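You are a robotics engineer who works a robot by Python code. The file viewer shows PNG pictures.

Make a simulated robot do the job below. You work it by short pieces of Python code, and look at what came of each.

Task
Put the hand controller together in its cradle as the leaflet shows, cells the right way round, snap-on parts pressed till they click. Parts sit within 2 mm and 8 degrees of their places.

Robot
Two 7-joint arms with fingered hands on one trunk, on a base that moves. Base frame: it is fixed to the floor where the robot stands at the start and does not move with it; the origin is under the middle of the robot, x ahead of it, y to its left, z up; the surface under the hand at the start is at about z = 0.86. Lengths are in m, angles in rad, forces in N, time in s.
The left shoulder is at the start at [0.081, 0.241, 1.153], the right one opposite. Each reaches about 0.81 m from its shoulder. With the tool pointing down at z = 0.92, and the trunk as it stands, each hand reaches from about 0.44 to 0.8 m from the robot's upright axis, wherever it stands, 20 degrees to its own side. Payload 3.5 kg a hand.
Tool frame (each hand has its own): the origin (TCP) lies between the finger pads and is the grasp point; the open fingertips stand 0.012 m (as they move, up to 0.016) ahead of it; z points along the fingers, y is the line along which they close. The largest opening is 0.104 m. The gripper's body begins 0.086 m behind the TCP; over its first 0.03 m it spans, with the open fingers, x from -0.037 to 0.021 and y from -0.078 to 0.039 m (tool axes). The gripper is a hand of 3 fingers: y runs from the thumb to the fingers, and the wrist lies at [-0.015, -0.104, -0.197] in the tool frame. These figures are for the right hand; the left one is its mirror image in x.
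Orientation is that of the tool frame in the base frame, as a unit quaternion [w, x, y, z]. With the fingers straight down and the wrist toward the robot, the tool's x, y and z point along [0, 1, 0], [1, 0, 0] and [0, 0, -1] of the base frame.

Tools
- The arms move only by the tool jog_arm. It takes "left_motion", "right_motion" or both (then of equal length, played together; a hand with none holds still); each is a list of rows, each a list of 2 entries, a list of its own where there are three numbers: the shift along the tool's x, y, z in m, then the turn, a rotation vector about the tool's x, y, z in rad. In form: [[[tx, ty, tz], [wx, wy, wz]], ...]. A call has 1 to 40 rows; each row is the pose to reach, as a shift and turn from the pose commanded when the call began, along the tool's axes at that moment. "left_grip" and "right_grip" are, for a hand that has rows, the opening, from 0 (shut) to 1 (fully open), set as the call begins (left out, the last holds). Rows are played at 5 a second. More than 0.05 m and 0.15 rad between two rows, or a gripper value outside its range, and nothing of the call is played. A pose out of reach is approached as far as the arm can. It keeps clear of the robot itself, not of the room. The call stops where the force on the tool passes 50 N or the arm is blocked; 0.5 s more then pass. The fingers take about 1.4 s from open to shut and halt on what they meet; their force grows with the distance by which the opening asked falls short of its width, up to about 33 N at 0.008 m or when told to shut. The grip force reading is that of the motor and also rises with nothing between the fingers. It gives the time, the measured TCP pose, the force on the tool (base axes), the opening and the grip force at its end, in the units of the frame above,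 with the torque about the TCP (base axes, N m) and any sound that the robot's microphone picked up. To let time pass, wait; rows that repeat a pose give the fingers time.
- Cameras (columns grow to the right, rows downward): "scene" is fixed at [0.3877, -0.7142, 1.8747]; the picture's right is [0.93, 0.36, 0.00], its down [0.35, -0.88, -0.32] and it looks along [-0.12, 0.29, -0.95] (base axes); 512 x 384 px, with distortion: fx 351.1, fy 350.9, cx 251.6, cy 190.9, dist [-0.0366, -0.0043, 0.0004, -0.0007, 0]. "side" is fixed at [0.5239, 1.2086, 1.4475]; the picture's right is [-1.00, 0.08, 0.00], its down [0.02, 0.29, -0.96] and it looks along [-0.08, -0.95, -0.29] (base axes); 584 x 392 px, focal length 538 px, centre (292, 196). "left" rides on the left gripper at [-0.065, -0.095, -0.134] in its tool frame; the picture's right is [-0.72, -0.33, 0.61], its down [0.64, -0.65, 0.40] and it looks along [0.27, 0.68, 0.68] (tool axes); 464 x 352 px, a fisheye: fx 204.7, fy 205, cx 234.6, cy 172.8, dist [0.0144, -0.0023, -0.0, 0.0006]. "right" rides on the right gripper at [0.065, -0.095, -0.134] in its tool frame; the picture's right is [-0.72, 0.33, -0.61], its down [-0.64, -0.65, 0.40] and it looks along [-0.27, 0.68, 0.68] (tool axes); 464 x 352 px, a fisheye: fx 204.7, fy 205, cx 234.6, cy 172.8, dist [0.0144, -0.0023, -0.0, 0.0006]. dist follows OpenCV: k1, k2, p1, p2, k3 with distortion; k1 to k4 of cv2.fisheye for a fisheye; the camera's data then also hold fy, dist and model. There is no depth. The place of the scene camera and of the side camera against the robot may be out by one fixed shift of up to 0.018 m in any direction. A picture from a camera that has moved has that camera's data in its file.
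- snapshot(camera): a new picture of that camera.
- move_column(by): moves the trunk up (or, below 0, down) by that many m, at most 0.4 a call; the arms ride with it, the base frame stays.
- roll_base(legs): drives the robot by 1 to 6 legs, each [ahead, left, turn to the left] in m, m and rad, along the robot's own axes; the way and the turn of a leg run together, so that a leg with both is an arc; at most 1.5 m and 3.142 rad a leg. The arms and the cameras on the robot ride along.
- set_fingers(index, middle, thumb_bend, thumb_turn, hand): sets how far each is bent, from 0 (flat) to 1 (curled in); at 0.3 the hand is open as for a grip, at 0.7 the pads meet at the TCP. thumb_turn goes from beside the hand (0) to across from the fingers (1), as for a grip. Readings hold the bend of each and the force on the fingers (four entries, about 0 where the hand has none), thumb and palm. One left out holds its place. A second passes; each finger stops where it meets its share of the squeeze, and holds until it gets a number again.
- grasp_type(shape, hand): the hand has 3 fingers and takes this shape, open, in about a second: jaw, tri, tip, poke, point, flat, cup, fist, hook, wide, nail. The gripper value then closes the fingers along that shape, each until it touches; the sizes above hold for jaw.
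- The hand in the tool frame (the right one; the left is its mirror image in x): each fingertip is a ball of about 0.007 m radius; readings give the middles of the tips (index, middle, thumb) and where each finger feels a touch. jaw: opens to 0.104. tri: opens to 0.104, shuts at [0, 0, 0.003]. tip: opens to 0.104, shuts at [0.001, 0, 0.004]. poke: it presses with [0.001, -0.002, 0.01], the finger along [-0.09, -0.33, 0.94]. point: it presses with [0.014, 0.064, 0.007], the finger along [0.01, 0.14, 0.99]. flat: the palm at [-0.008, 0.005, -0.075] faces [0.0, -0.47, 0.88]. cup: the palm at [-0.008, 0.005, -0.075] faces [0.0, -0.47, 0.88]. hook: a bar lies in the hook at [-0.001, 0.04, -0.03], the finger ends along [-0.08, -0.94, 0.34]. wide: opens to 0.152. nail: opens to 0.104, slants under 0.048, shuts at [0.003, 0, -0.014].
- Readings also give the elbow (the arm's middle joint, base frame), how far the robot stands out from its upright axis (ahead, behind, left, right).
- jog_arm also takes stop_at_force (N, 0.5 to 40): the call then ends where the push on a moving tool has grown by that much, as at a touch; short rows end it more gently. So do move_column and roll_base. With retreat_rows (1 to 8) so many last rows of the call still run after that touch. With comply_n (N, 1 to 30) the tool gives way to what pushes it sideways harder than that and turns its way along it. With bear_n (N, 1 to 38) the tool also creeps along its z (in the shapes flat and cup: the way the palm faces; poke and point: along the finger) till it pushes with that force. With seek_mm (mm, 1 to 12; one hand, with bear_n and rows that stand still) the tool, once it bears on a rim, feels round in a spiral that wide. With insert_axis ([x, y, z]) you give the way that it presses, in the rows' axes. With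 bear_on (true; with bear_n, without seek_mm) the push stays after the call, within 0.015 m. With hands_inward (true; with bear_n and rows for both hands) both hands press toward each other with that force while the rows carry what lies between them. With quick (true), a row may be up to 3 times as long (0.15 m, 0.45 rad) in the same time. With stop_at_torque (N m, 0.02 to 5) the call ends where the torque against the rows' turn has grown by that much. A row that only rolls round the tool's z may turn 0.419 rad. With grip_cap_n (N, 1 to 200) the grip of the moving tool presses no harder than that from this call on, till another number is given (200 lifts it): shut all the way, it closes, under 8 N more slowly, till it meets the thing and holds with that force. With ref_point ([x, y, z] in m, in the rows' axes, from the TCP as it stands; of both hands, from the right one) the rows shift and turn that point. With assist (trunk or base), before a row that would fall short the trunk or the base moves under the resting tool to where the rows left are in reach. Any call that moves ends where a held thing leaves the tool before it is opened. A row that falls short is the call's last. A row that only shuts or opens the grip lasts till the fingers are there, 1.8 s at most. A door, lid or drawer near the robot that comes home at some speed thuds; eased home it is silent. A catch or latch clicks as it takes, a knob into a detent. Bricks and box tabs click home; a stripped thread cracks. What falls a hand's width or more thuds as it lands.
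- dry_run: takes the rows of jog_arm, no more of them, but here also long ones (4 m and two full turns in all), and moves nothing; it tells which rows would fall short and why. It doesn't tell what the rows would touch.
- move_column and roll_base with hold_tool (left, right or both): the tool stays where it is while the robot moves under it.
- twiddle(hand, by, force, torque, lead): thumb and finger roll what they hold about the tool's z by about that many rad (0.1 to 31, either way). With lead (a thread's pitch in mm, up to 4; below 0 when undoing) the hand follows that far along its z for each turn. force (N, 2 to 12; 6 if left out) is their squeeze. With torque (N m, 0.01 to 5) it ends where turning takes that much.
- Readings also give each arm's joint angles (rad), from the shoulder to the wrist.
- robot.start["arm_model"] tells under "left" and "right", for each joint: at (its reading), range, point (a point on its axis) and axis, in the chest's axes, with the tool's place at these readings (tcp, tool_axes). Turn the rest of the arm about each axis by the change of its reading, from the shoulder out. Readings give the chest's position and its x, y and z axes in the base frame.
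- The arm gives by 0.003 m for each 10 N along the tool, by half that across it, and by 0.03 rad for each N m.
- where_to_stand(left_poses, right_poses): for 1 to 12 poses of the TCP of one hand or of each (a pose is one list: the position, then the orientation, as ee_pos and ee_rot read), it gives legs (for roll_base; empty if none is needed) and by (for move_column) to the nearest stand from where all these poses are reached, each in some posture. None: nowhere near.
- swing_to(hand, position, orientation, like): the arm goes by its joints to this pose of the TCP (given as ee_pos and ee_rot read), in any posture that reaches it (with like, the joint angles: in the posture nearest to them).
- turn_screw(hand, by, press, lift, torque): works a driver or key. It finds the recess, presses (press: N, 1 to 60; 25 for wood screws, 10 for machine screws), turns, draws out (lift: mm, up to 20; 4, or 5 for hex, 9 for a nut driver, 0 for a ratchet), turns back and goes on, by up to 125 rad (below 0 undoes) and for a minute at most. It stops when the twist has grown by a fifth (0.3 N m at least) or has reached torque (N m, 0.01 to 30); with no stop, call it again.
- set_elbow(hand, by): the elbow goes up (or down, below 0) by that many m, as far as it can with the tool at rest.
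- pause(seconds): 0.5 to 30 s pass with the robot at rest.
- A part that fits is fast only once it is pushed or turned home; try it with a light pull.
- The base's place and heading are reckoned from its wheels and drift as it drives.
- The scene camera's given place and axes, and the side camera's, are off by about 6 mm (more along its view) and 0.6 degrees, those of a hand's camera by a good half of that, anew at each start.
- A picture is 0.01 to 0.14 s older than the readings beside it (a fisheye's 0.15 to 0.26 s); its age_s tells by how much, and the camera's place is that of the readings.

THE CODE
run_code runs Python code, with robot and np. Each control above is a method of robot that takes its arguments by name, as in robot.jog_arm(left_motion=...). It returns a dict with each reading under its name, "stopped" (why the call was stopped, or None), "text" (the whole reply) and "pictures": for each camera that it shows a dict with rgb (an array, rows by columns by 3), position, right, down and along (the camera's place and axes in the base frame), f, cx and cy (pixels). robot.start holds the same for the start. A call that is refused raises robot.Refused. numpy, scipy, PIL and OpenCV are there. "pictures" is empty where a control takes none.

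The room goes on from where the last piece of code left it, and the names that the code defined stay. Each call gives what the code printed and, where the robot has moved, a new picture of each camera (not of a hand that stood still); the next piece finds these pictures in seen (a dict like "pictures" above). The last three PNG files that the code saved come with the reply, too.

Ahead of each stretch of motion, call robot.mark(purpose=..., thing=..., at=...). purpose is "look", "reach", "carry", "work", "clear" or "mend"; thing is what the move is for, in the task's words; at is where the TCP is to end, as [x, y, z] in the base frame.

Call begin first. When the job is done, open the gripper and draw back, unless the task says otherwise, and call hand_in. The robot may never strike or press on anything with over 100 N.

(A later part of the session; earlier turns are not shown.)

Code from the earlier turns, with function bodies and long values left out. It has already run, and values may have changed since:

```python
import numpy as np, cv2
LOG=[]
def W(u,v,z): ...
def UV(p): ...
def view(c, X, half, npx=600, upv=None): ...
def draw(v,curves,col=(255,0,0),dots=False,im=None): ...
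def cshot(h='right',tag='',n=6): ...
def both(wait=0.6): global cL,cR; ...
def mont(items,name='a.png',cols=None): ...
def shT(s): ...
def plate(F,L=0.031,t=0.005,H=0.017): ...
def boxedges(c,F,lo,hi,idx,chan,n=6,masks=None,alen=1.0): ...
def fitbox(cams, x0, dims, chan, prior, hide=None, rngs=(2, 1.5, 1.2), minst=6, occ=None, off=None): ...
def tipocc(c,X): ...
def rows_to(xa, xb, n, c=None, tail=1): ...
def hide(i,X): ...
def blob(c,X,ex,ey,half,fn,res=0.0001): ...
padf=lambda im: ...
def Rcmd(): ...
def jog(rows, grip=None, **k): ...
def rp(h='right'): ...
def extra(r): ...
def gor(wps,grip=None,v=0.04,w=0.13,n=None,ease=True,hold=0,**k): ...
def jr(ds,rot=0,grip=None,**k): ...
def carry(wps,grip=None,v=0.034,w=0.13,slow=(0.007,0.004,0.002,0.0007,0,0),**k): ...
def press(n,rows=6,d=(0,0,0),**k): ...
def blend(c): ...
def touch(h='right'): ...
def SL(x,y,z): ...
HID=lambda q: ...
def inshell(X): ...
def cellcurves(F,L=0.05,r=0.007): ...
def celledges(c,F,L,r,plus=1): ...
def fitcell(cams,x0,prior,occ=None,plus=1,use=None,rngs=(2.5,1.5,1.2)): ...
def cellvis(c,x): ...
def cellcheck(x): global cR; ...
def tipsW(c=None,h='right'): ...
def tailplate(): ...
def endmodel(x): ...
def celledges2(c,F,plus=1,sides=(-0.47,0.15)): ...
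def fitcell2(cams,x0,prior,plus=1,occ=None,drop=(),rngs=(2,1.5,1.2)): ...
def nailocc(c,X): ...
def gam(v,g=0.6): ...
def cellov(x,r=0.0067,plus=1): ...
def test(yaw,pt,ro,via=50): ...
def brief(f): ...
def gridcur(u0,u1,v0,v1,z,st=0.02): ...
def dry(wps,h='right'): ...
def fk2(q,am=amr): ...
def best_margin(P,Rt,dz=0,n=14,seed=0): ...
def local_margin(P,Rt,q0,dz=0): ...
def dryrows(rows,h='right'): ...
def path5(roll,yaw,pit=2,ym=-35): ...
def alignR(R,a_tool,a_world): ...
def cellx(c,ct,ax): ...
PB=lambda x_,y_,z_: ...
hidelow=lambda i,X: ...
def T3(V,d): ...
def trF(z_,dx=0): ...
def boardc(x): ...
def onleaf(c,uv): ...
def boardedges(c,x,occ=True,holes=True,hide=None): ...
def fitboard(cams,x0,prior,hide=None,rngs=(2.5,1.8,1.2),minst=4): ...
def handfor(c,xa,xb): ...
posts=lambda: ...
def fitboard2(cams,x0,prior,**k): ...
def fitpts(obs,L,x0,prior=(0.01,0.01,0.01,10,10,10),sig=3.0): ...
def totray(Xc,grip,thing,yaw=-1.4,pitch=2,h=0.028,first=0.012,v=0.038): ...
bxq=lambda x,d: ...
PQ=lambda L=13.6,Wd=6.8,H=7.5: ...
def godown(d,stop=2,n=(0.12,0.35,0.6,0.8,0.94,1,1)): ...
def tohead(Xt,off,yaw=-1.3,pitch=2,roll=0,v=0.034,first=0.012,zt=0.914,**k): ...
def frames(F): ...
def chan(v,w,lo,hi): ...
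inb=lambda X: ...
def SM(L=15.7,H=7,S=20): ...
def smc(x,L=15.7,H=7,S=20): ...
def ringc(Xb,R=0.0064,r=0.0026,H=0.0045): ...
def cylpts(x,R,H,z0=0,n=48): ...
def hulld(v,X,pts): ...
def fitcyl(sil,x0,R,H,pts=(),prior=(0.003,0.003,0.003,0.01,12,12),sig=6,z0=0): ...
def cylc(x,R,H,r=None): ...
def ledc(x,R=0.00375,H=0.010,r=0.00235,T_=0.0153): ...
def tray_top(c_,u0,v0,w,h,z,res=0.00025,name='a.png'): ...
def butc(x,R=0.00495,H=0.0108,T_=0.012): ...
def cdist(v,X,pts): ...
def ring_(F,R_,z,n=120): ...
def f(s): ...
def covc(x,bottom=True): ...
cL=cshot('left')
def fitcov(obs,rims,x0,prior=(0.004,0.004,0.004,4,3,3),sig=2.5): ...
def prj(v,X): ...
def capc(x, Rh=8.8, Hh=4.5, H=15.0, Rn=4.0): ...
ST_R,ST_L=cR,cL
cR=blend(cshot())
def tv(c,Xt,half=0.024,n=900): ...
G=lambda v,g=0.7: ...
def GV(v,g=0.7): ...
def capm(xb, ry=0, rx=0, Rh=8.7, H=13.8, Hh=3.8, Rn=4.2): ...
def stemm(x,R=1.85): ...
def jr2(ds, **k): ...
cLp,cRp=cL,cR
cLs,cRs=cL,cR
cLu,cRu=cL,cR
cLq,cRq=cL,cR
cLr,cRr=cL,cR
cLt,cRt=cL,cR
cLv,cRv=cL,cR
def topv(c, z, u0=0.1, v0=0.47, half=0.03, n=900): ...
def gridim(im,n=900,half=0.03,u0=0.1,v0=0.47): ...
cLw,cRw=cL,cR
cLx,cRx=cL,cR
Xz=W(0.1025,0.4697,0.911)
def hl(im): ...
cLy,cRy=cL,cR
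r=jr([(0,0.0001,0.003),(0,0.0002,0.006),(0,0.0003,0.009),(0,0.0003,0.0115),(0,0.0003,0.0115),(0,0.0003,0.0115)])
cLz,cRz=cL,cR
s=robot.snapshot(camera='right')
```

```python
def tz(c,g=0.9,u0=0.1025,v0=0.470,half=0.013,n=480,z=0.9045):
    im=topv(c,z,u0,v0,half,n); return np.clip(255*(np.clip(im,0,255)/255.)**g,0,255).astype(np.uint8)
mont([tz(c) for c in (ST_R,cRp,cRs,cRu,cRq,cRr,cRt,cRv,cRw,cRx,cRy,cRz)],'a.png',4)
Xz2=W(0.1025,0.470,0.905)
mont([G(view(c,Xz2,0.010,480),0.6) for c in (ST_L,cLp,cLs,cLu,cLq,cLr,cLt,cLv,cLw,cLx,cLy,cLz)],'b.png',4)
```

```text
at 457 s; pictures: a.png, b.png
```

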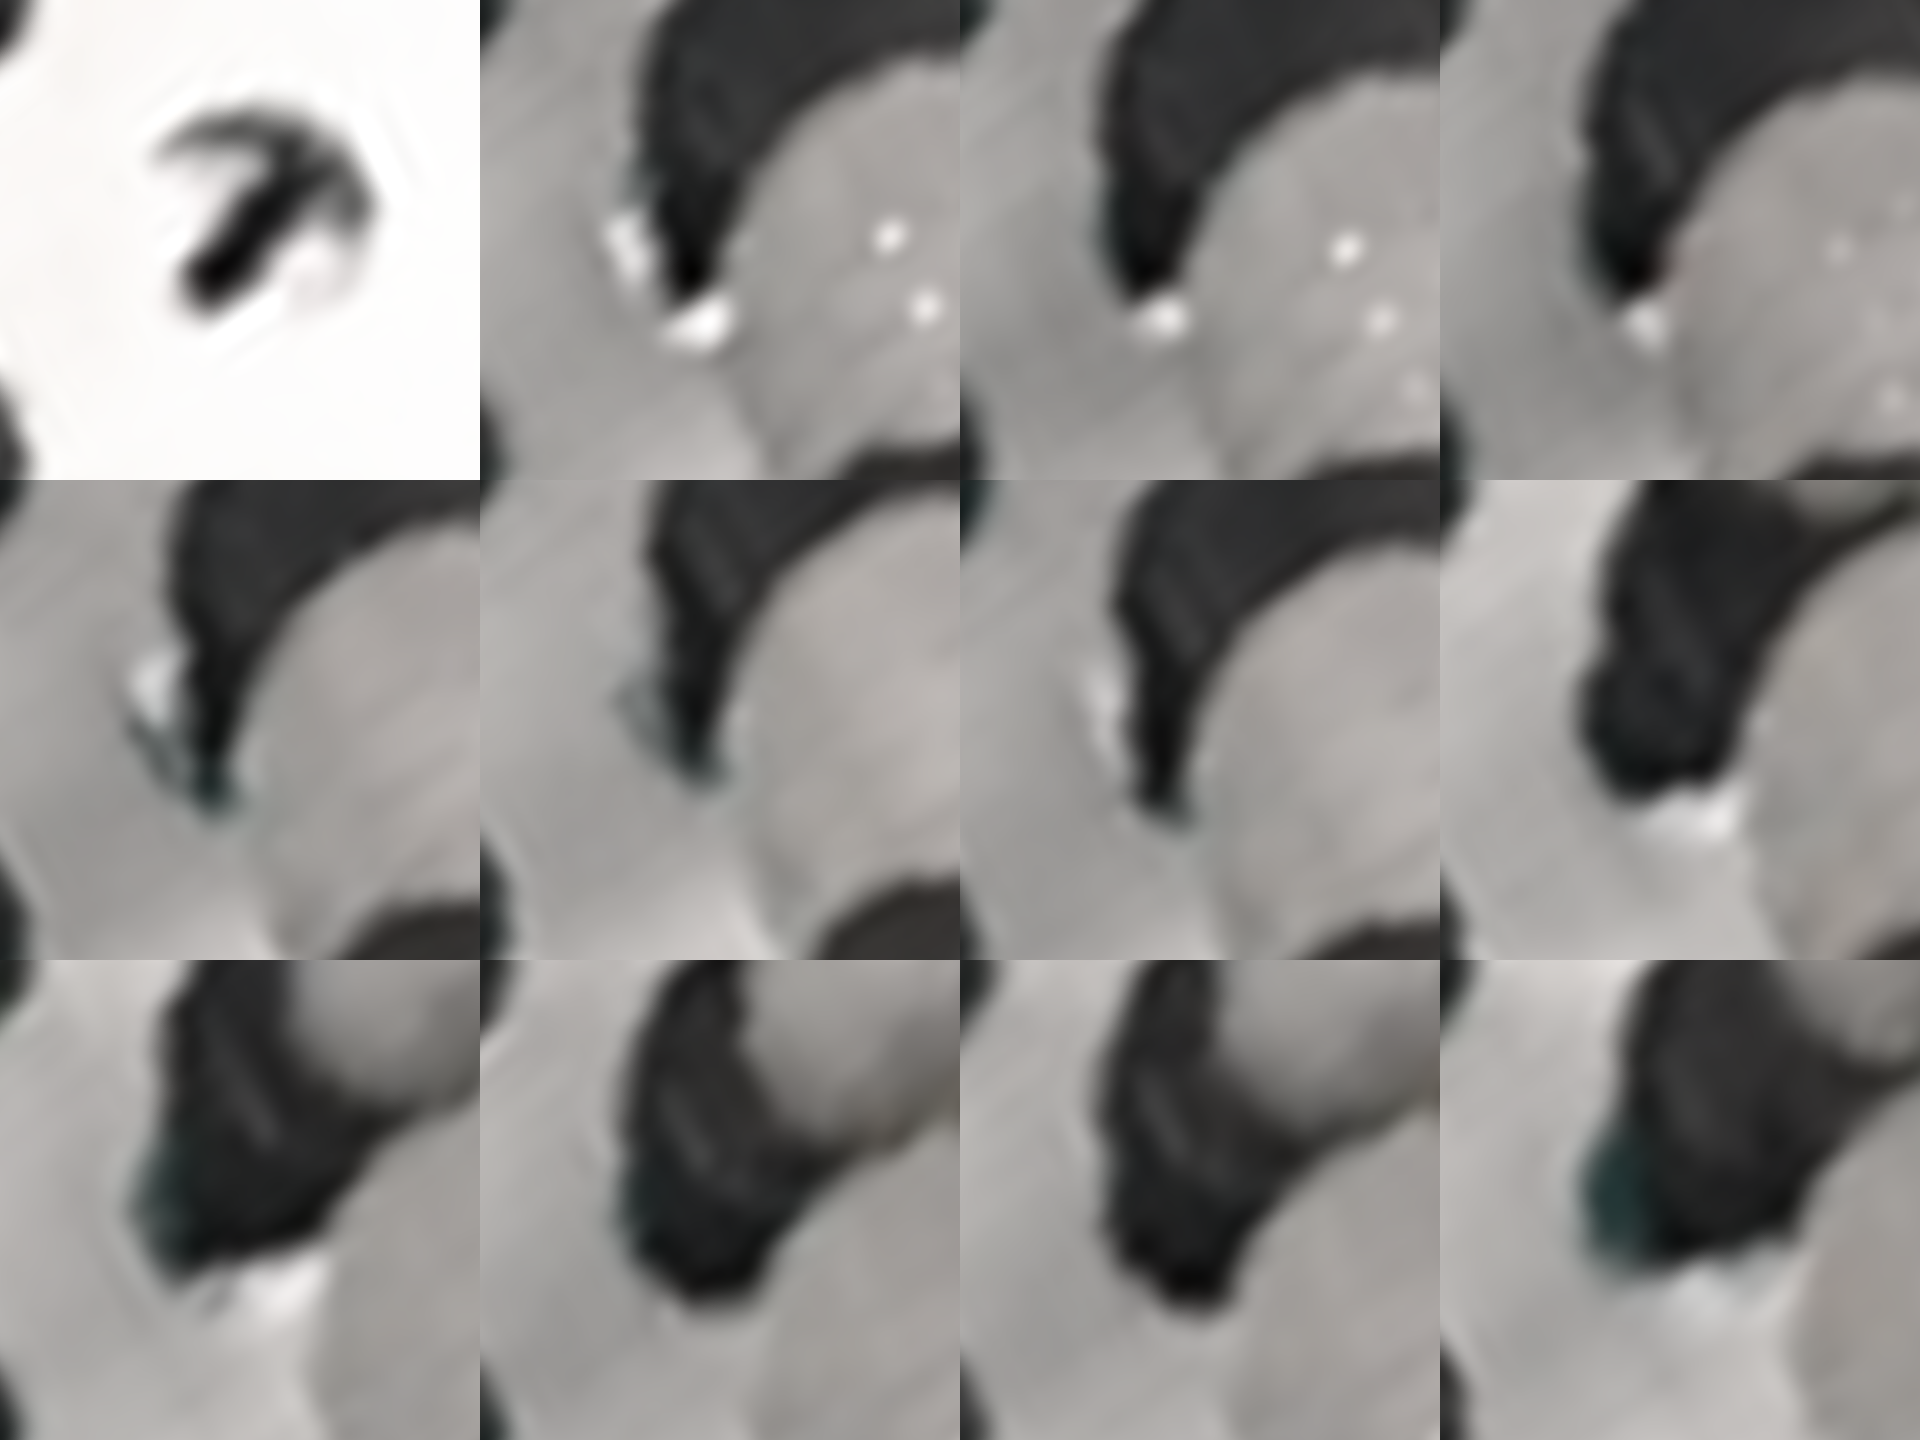

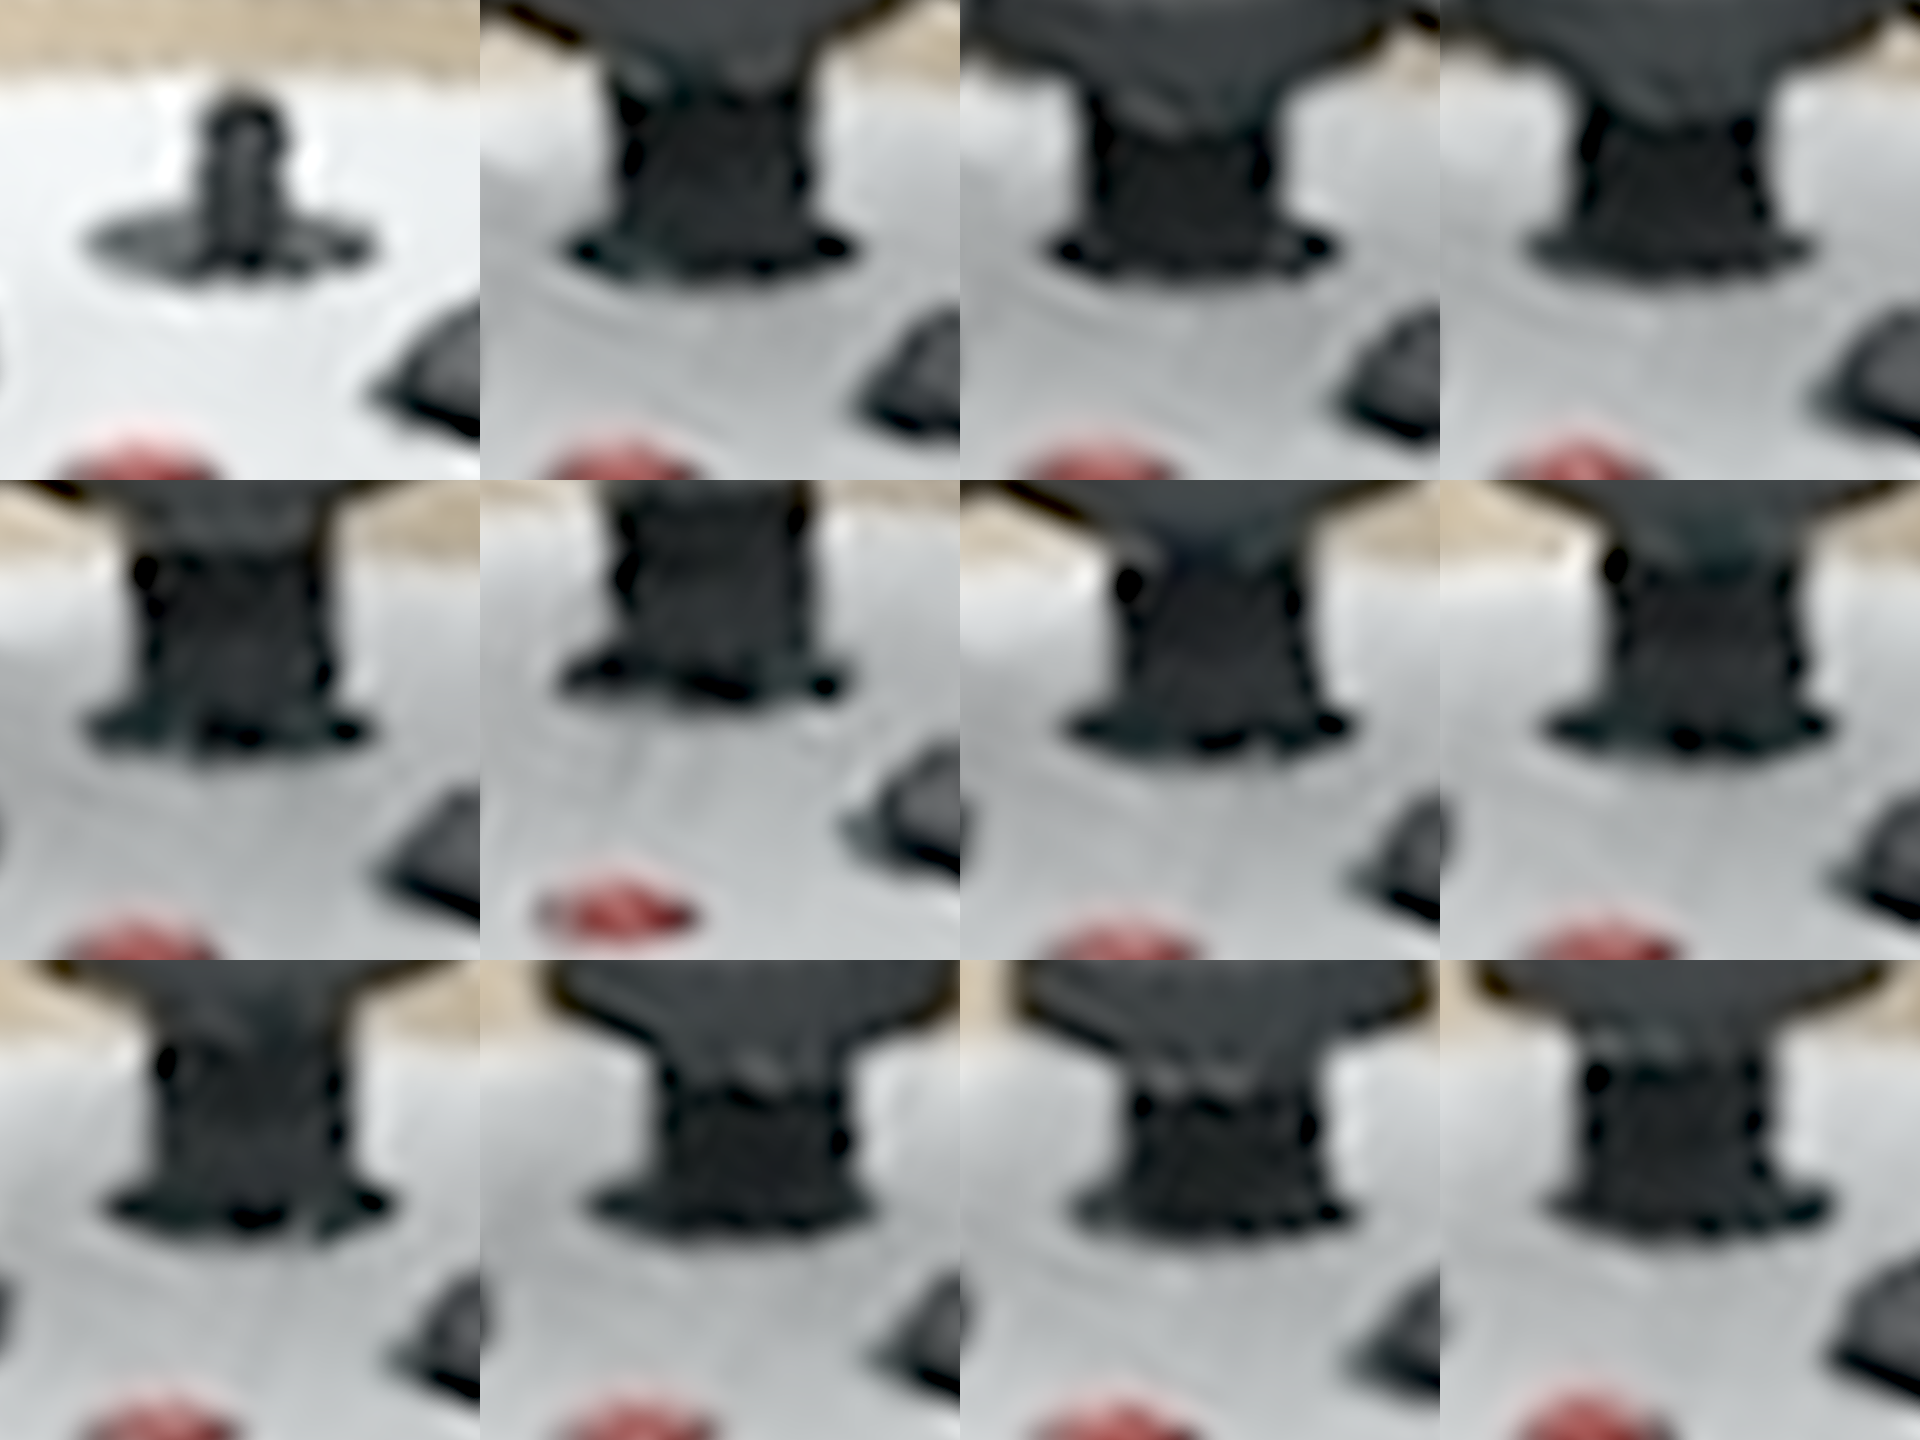

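```python
robot.mark(purpose='mend',thing='stick module',at=[float(a) for a in W(0.1059,0.4704,0.9072)])
r=jr([(-0.0002,0.005,0.0),(-0.0005,0.011,-0.0005),(-0.0007,0.0133,-0.003),(-0.0008,0.0134,-0.007),(-0.0008,0.0134,-0.010),(-0.0008,0.0134,-0.0108),(-0.0008,0.0134,-0.0108),(-0.0008,0.0134,-0.0108)],grip=0.25,stop_at_force=2)
touch()
both(0); cLa,cRa=cL,cR
tw=tipsW(cR); print([np.round(UV(t),4) for t in tw], np.round(UV((tw[0]+tw[2])/2),4))
Xw=W(0.1035,0.470,0.915)
vL=view(cL,Xw,0.026,950); vR=view(cR,Xw,0.026,950)
xb=[0.1035,0.4701,0.9044]
mont([G(vL,0.55),G(vR,0.7)]+[draw(GV(v,0.6),capm(xb)) for v in (vL,vR)],'a.png',2)
```

```text
t 458.9 uvz [0.1033 0.4694 0.9073] ang [-1.5 -0.1 -5.8] F [ 0.4 -0.  -0.9] open 0.0255 ff 0.0 0.0 0.0 
   touch None tips [0.0022, 0.0202, -0.0136] [0.0024, -0.0205, -0.0145] 
reg n 42 rms px 0.09 d [-0.1 -0.   0.1 -0.9 -0.7 -0.7] tcp [0.1047 0.4697 0.9074]
   reg ang [-1.5  -0.21 -5.76] cam [0.1047 0.4698 0.9076]
[array([0.1031, 0.4914, 0.9209]), array([0.1138, 0.4701, 0.9558]), array([0.1018, 0.451 , 0.9258])] [0.1025 0.4712 0.9233]
at 459 s; pictures: scene, right, side, a.png
```

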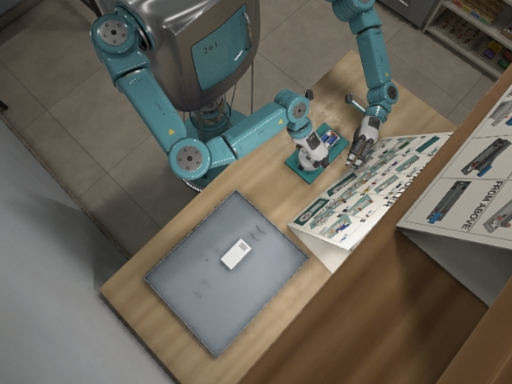

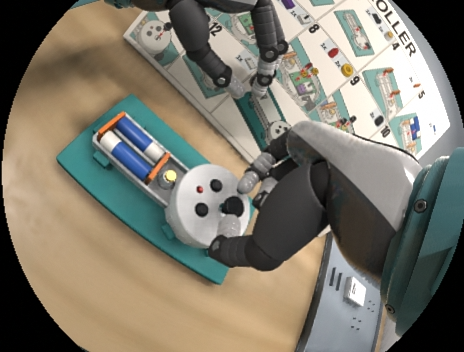

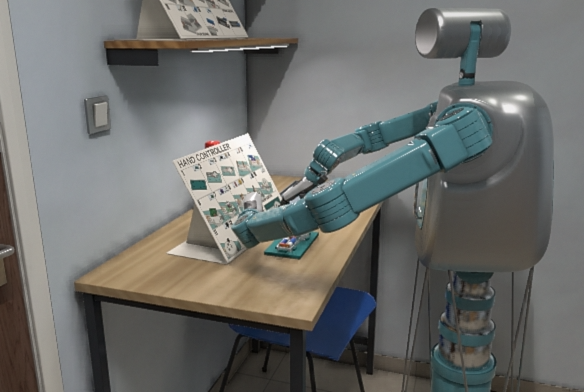

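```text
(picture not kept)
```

```python
r=jr([(0.0017,0.0004,0.0005)]*3,grip=0.0,grip_cap_n=6)
touch(); print([ln for ln in r['text'].split('\n') if 'mean' in ln or 'heard' in ln])
both(0); cLb,cRb=cL,cR
Xz=W(0.1025,0.4697,0.908)
mont([hl(G(view(c,Xz,0.024,900),0.6)) for c in (cLa,cLb)]+[gridim(topv(c,0.9045)) for c in (cRa,cRb)],'a.png',2)
```

```text
t 460.0 uvz [0.1064 0.4694 0.9079] ang [-1.5 -0.1 -5.8] F [ 1.4 -0.2  1. ] open 0.0132 ff 4.2 0.0 4.6 
   touch [[0.0039, 0.0074, -0.009], None, [0.004, -0.0105, -0.0092]] tips [0.0027, 0.0115, -0.0139] [0.003, -0.0164, -0.0156] 
['left_mean force: [0.2, -0.09, 0.06]', 'right_mean force: [-0.45, 0.06, 0.46]']
reg n 40 rms px 0.08 d [-1.4  0.2  0.4 -0.9  0.5  1.4] tcp [0.1071 0.47   0.9078]
   reg ang [-1.49 -0.22 -5.86] cam [0.1077 0.4706 0.909 ]
at 460 s; pictures: scene, right, side, a.png
```

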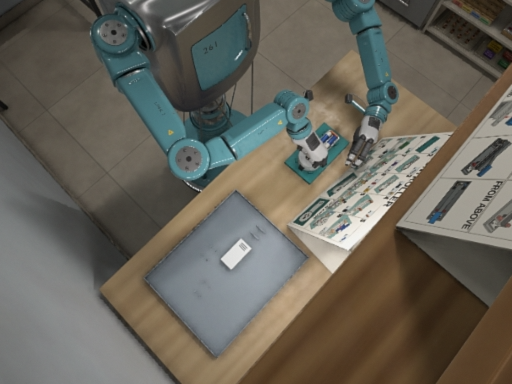

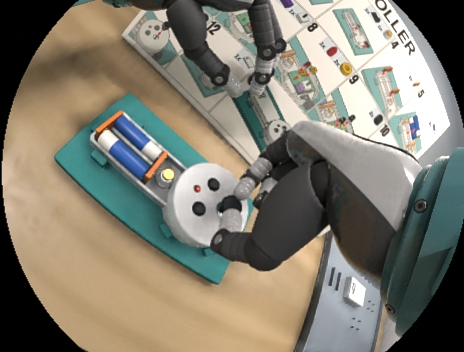

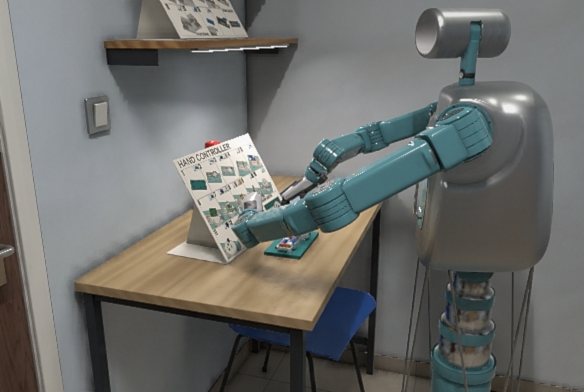

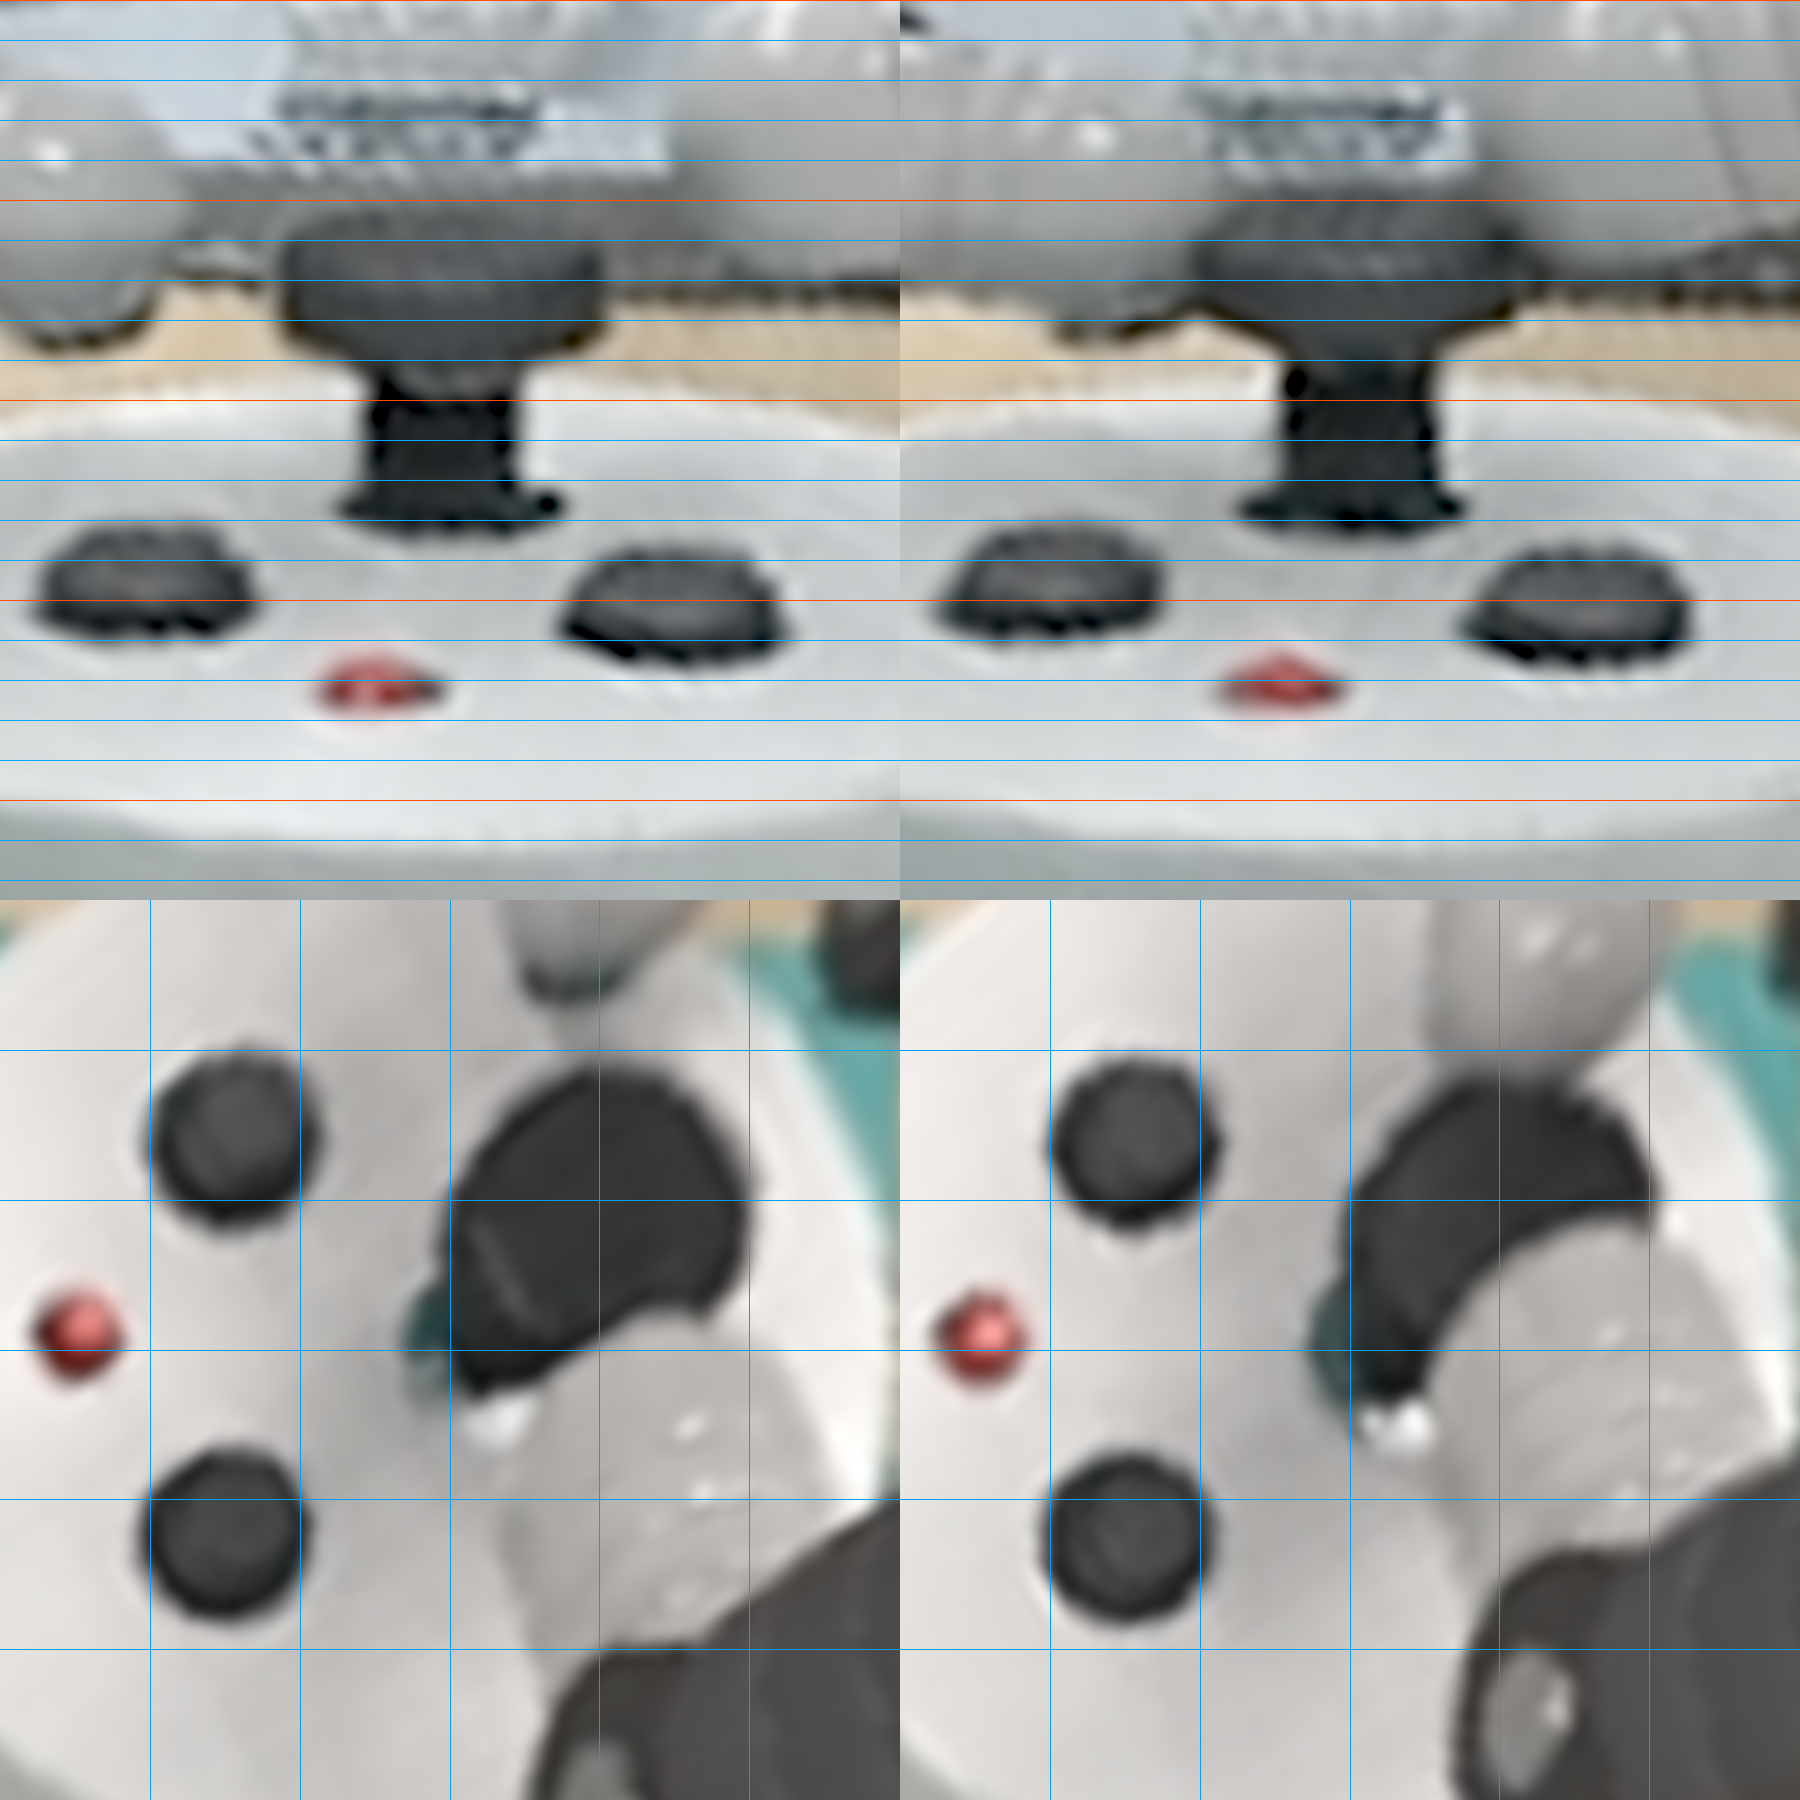

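```python
r=jr([(0,0,0.0013),(0,0,0.0026),(0,0,0.0026),(0,0,0.0026),(0,0,0.0026)])
touch(); print([ln for ln in r['text'].split('\n') if 'mean' in ln or 'heard' in ln])
both(0); cLc,cRc=cL,cR
mont([hl(G(view(c,Xz,0.024,900),0.6)) for c in (cLb,cLc)]+[gridim(topv(c,0.9045)) for c in (cRb,cRc)],'a.png',2)
```

```text
t 461.4 uvz [0.106  0.4701 0.9099] ang [-1.5 -0.1 -5.8] F [ 0.3  0.4 -1. ] open 0.0116 ff 5.7 0.0 5.9 
   touch [[0.0039, 0.009, -0.0074], None, [0.0041, -0.0104, -0.0083]] tips [0.0028, 0.013, -0.0129] [0.0029, -0.0158, -0.0148] 
['left_mean force: [-0.23, -0.2, 0.1]', 'right_mean force: [-0.44, 0.1, -0.25]']
reg n 42 rms px 0.32 d [-0.3 -0.3  0.6 -1.4 -0.2  0.5] tcp [0.1062 0.4705 0.9093]
   reg ang [-1.53 -0.21 -5.81] cam [0.1063 0.4702 0.9099]
at 461 s; pictures: scene, side, a.png
```

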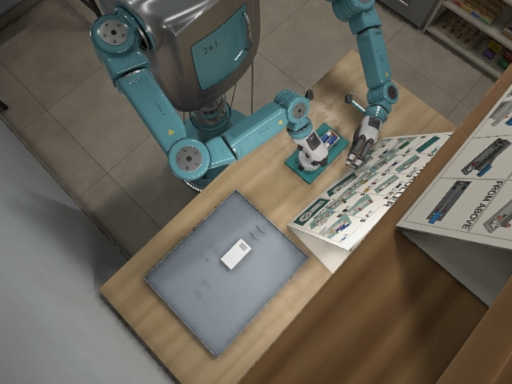

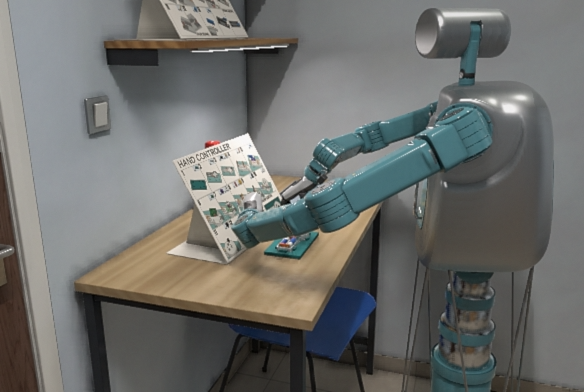

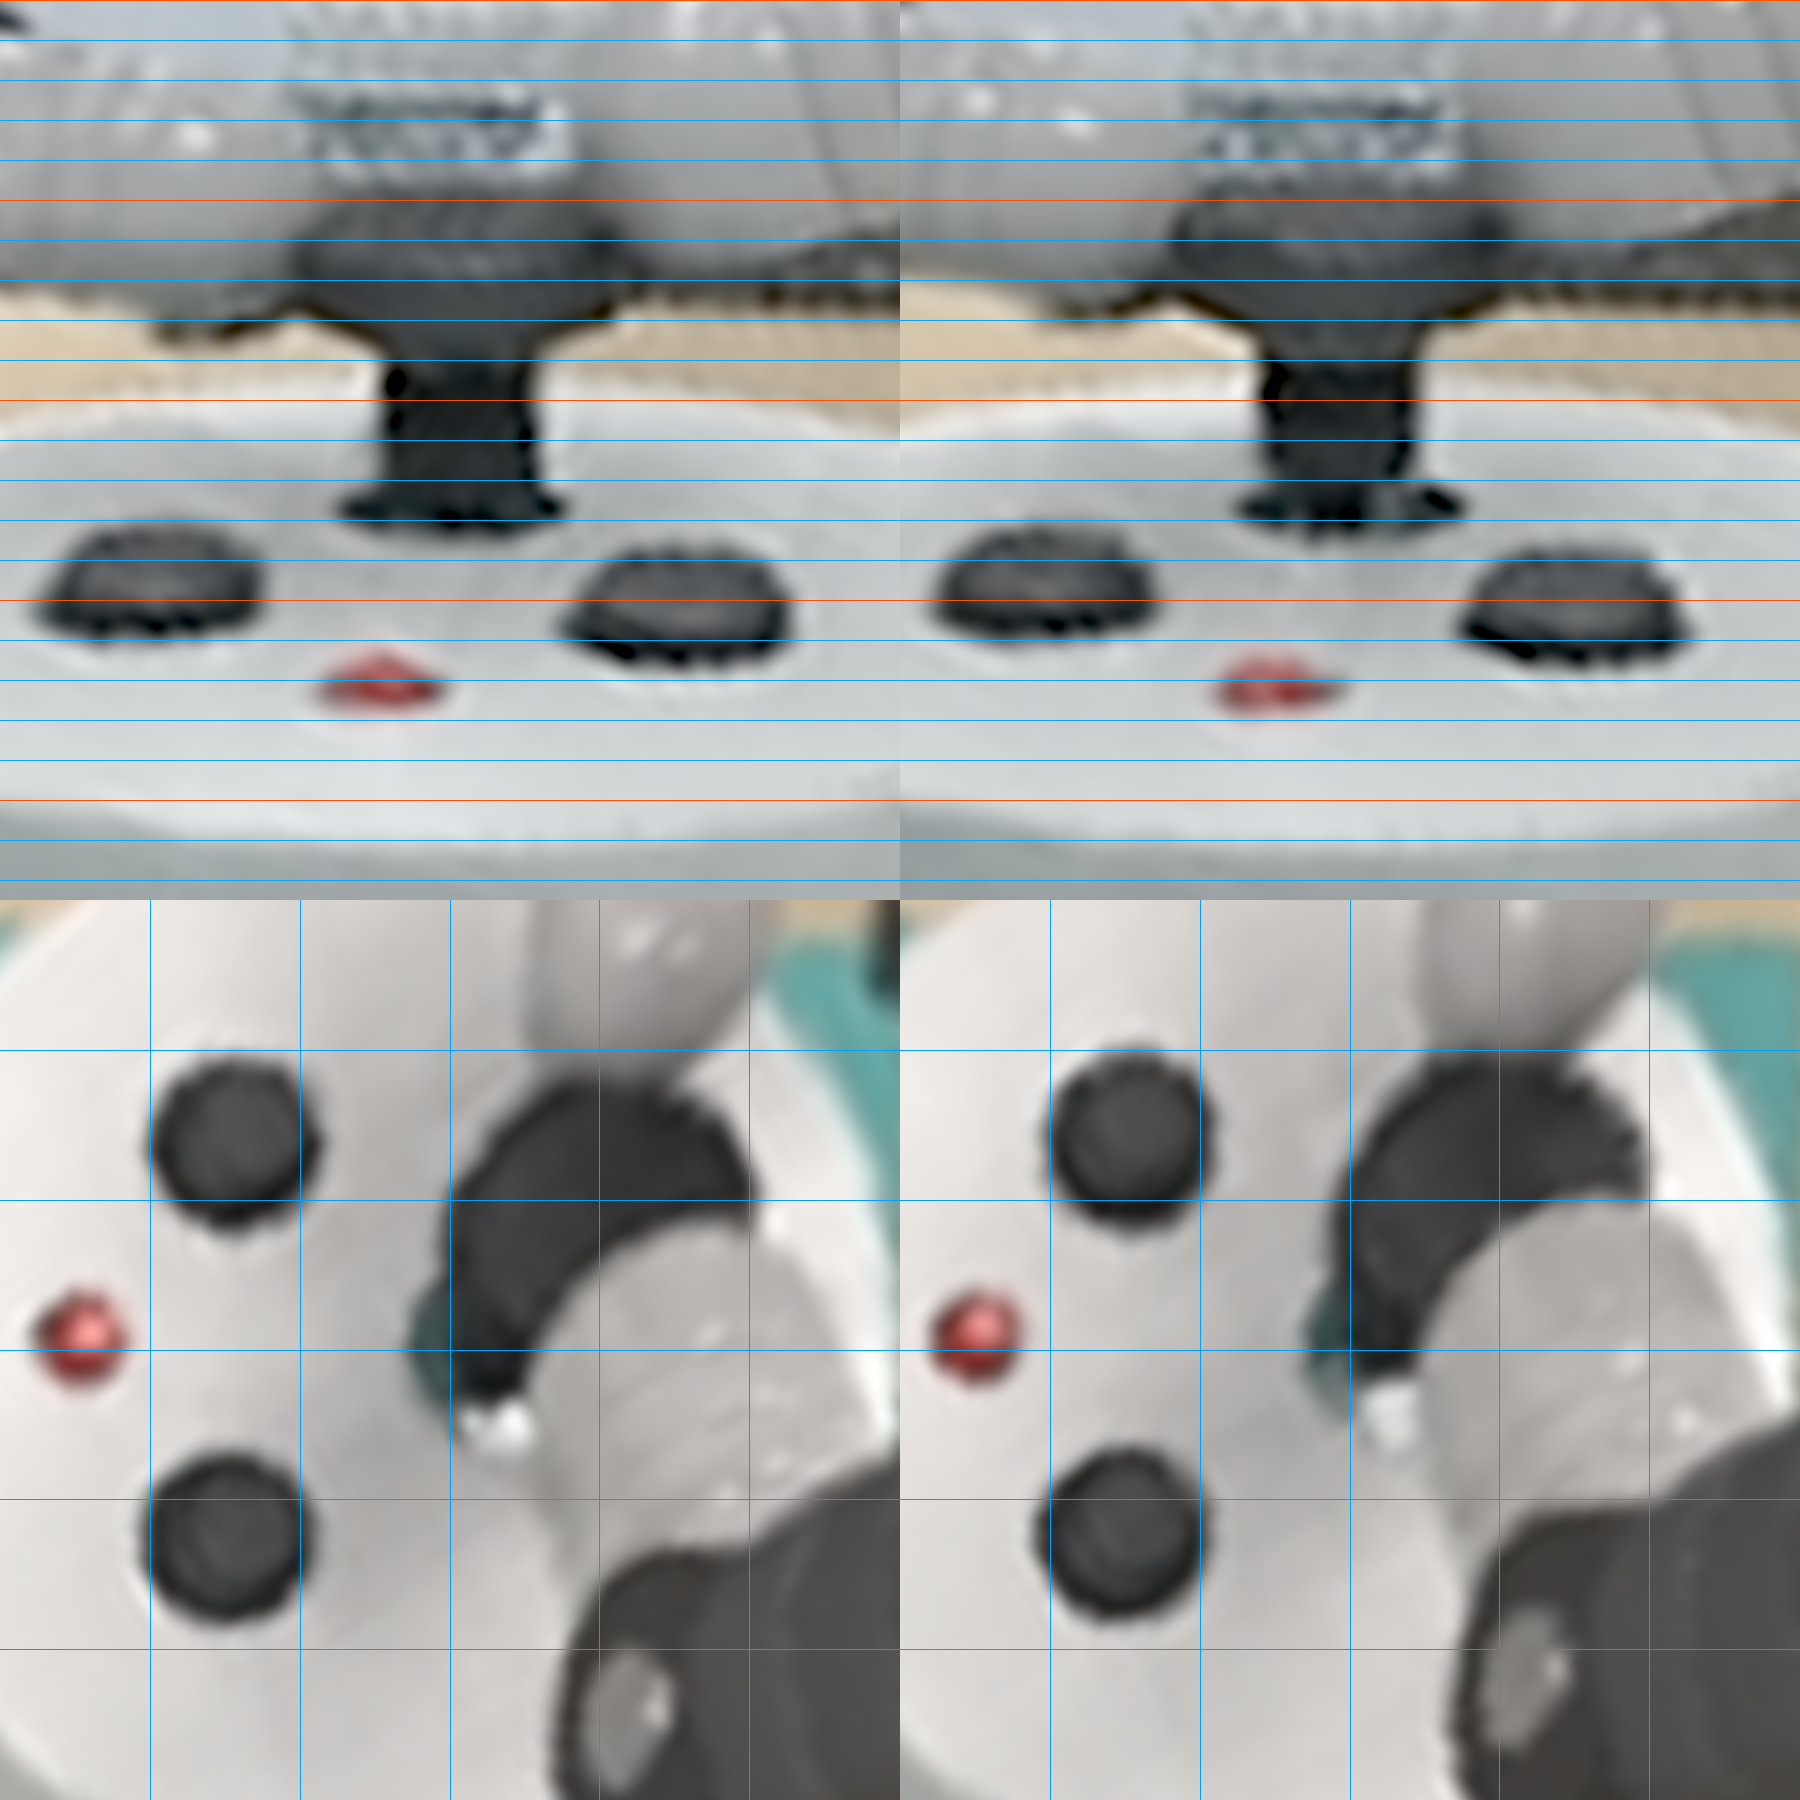

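```python
r=jr([(0,-0.0002,0.0011),(0,-0.0004,0.0022),(0,-0.0004,0.0022),(0,-0.0004,0.0022),(0,-0.0004,0.0022)])
touch(); print([ln for ln in r['text'].split('\n') if 'mean' in ln or 'heard' in ln])
both(0); cLd,cRd=cL,cR
mont([hl(G(view(c,Xz,0.024,900),0.6)) for c in (cLc,cLd)]+[gridim(topv(c,0.9045)) for c in (cRc,cRd)],'a.png',2)
```

```text
t 462.5 uvz [0.1055 0.4709 0.9127] ang [-1.5 -0.1 -5.8] F [-1.3  0.2 -1.1] open 0.0116 ff 5.6 0.0 5.8 
   touch [[0.0036, 0.0089, -0.0074], None, [0.0042, -0.0099, -0.0076]] tips [0.0028, 0.013, -0.0129] [0.0029, -0.0158, -0.0148] 
['left_mean force: [0.2, -0.02, -0.03]', 'right_mean force: [-0.19, 0.49, -1.11]']
reg n 41 rms px 0.35 d [-0.4 -0.6  1.1 -2.3  1.5  0.5] tcp [0.106  0.4704 0.9118]
   reg ang [-1.5  -0.24 -5.83] cam [0.106  0.4697 0.9126]
at 463 s; pictures: scene, side, a.png
```

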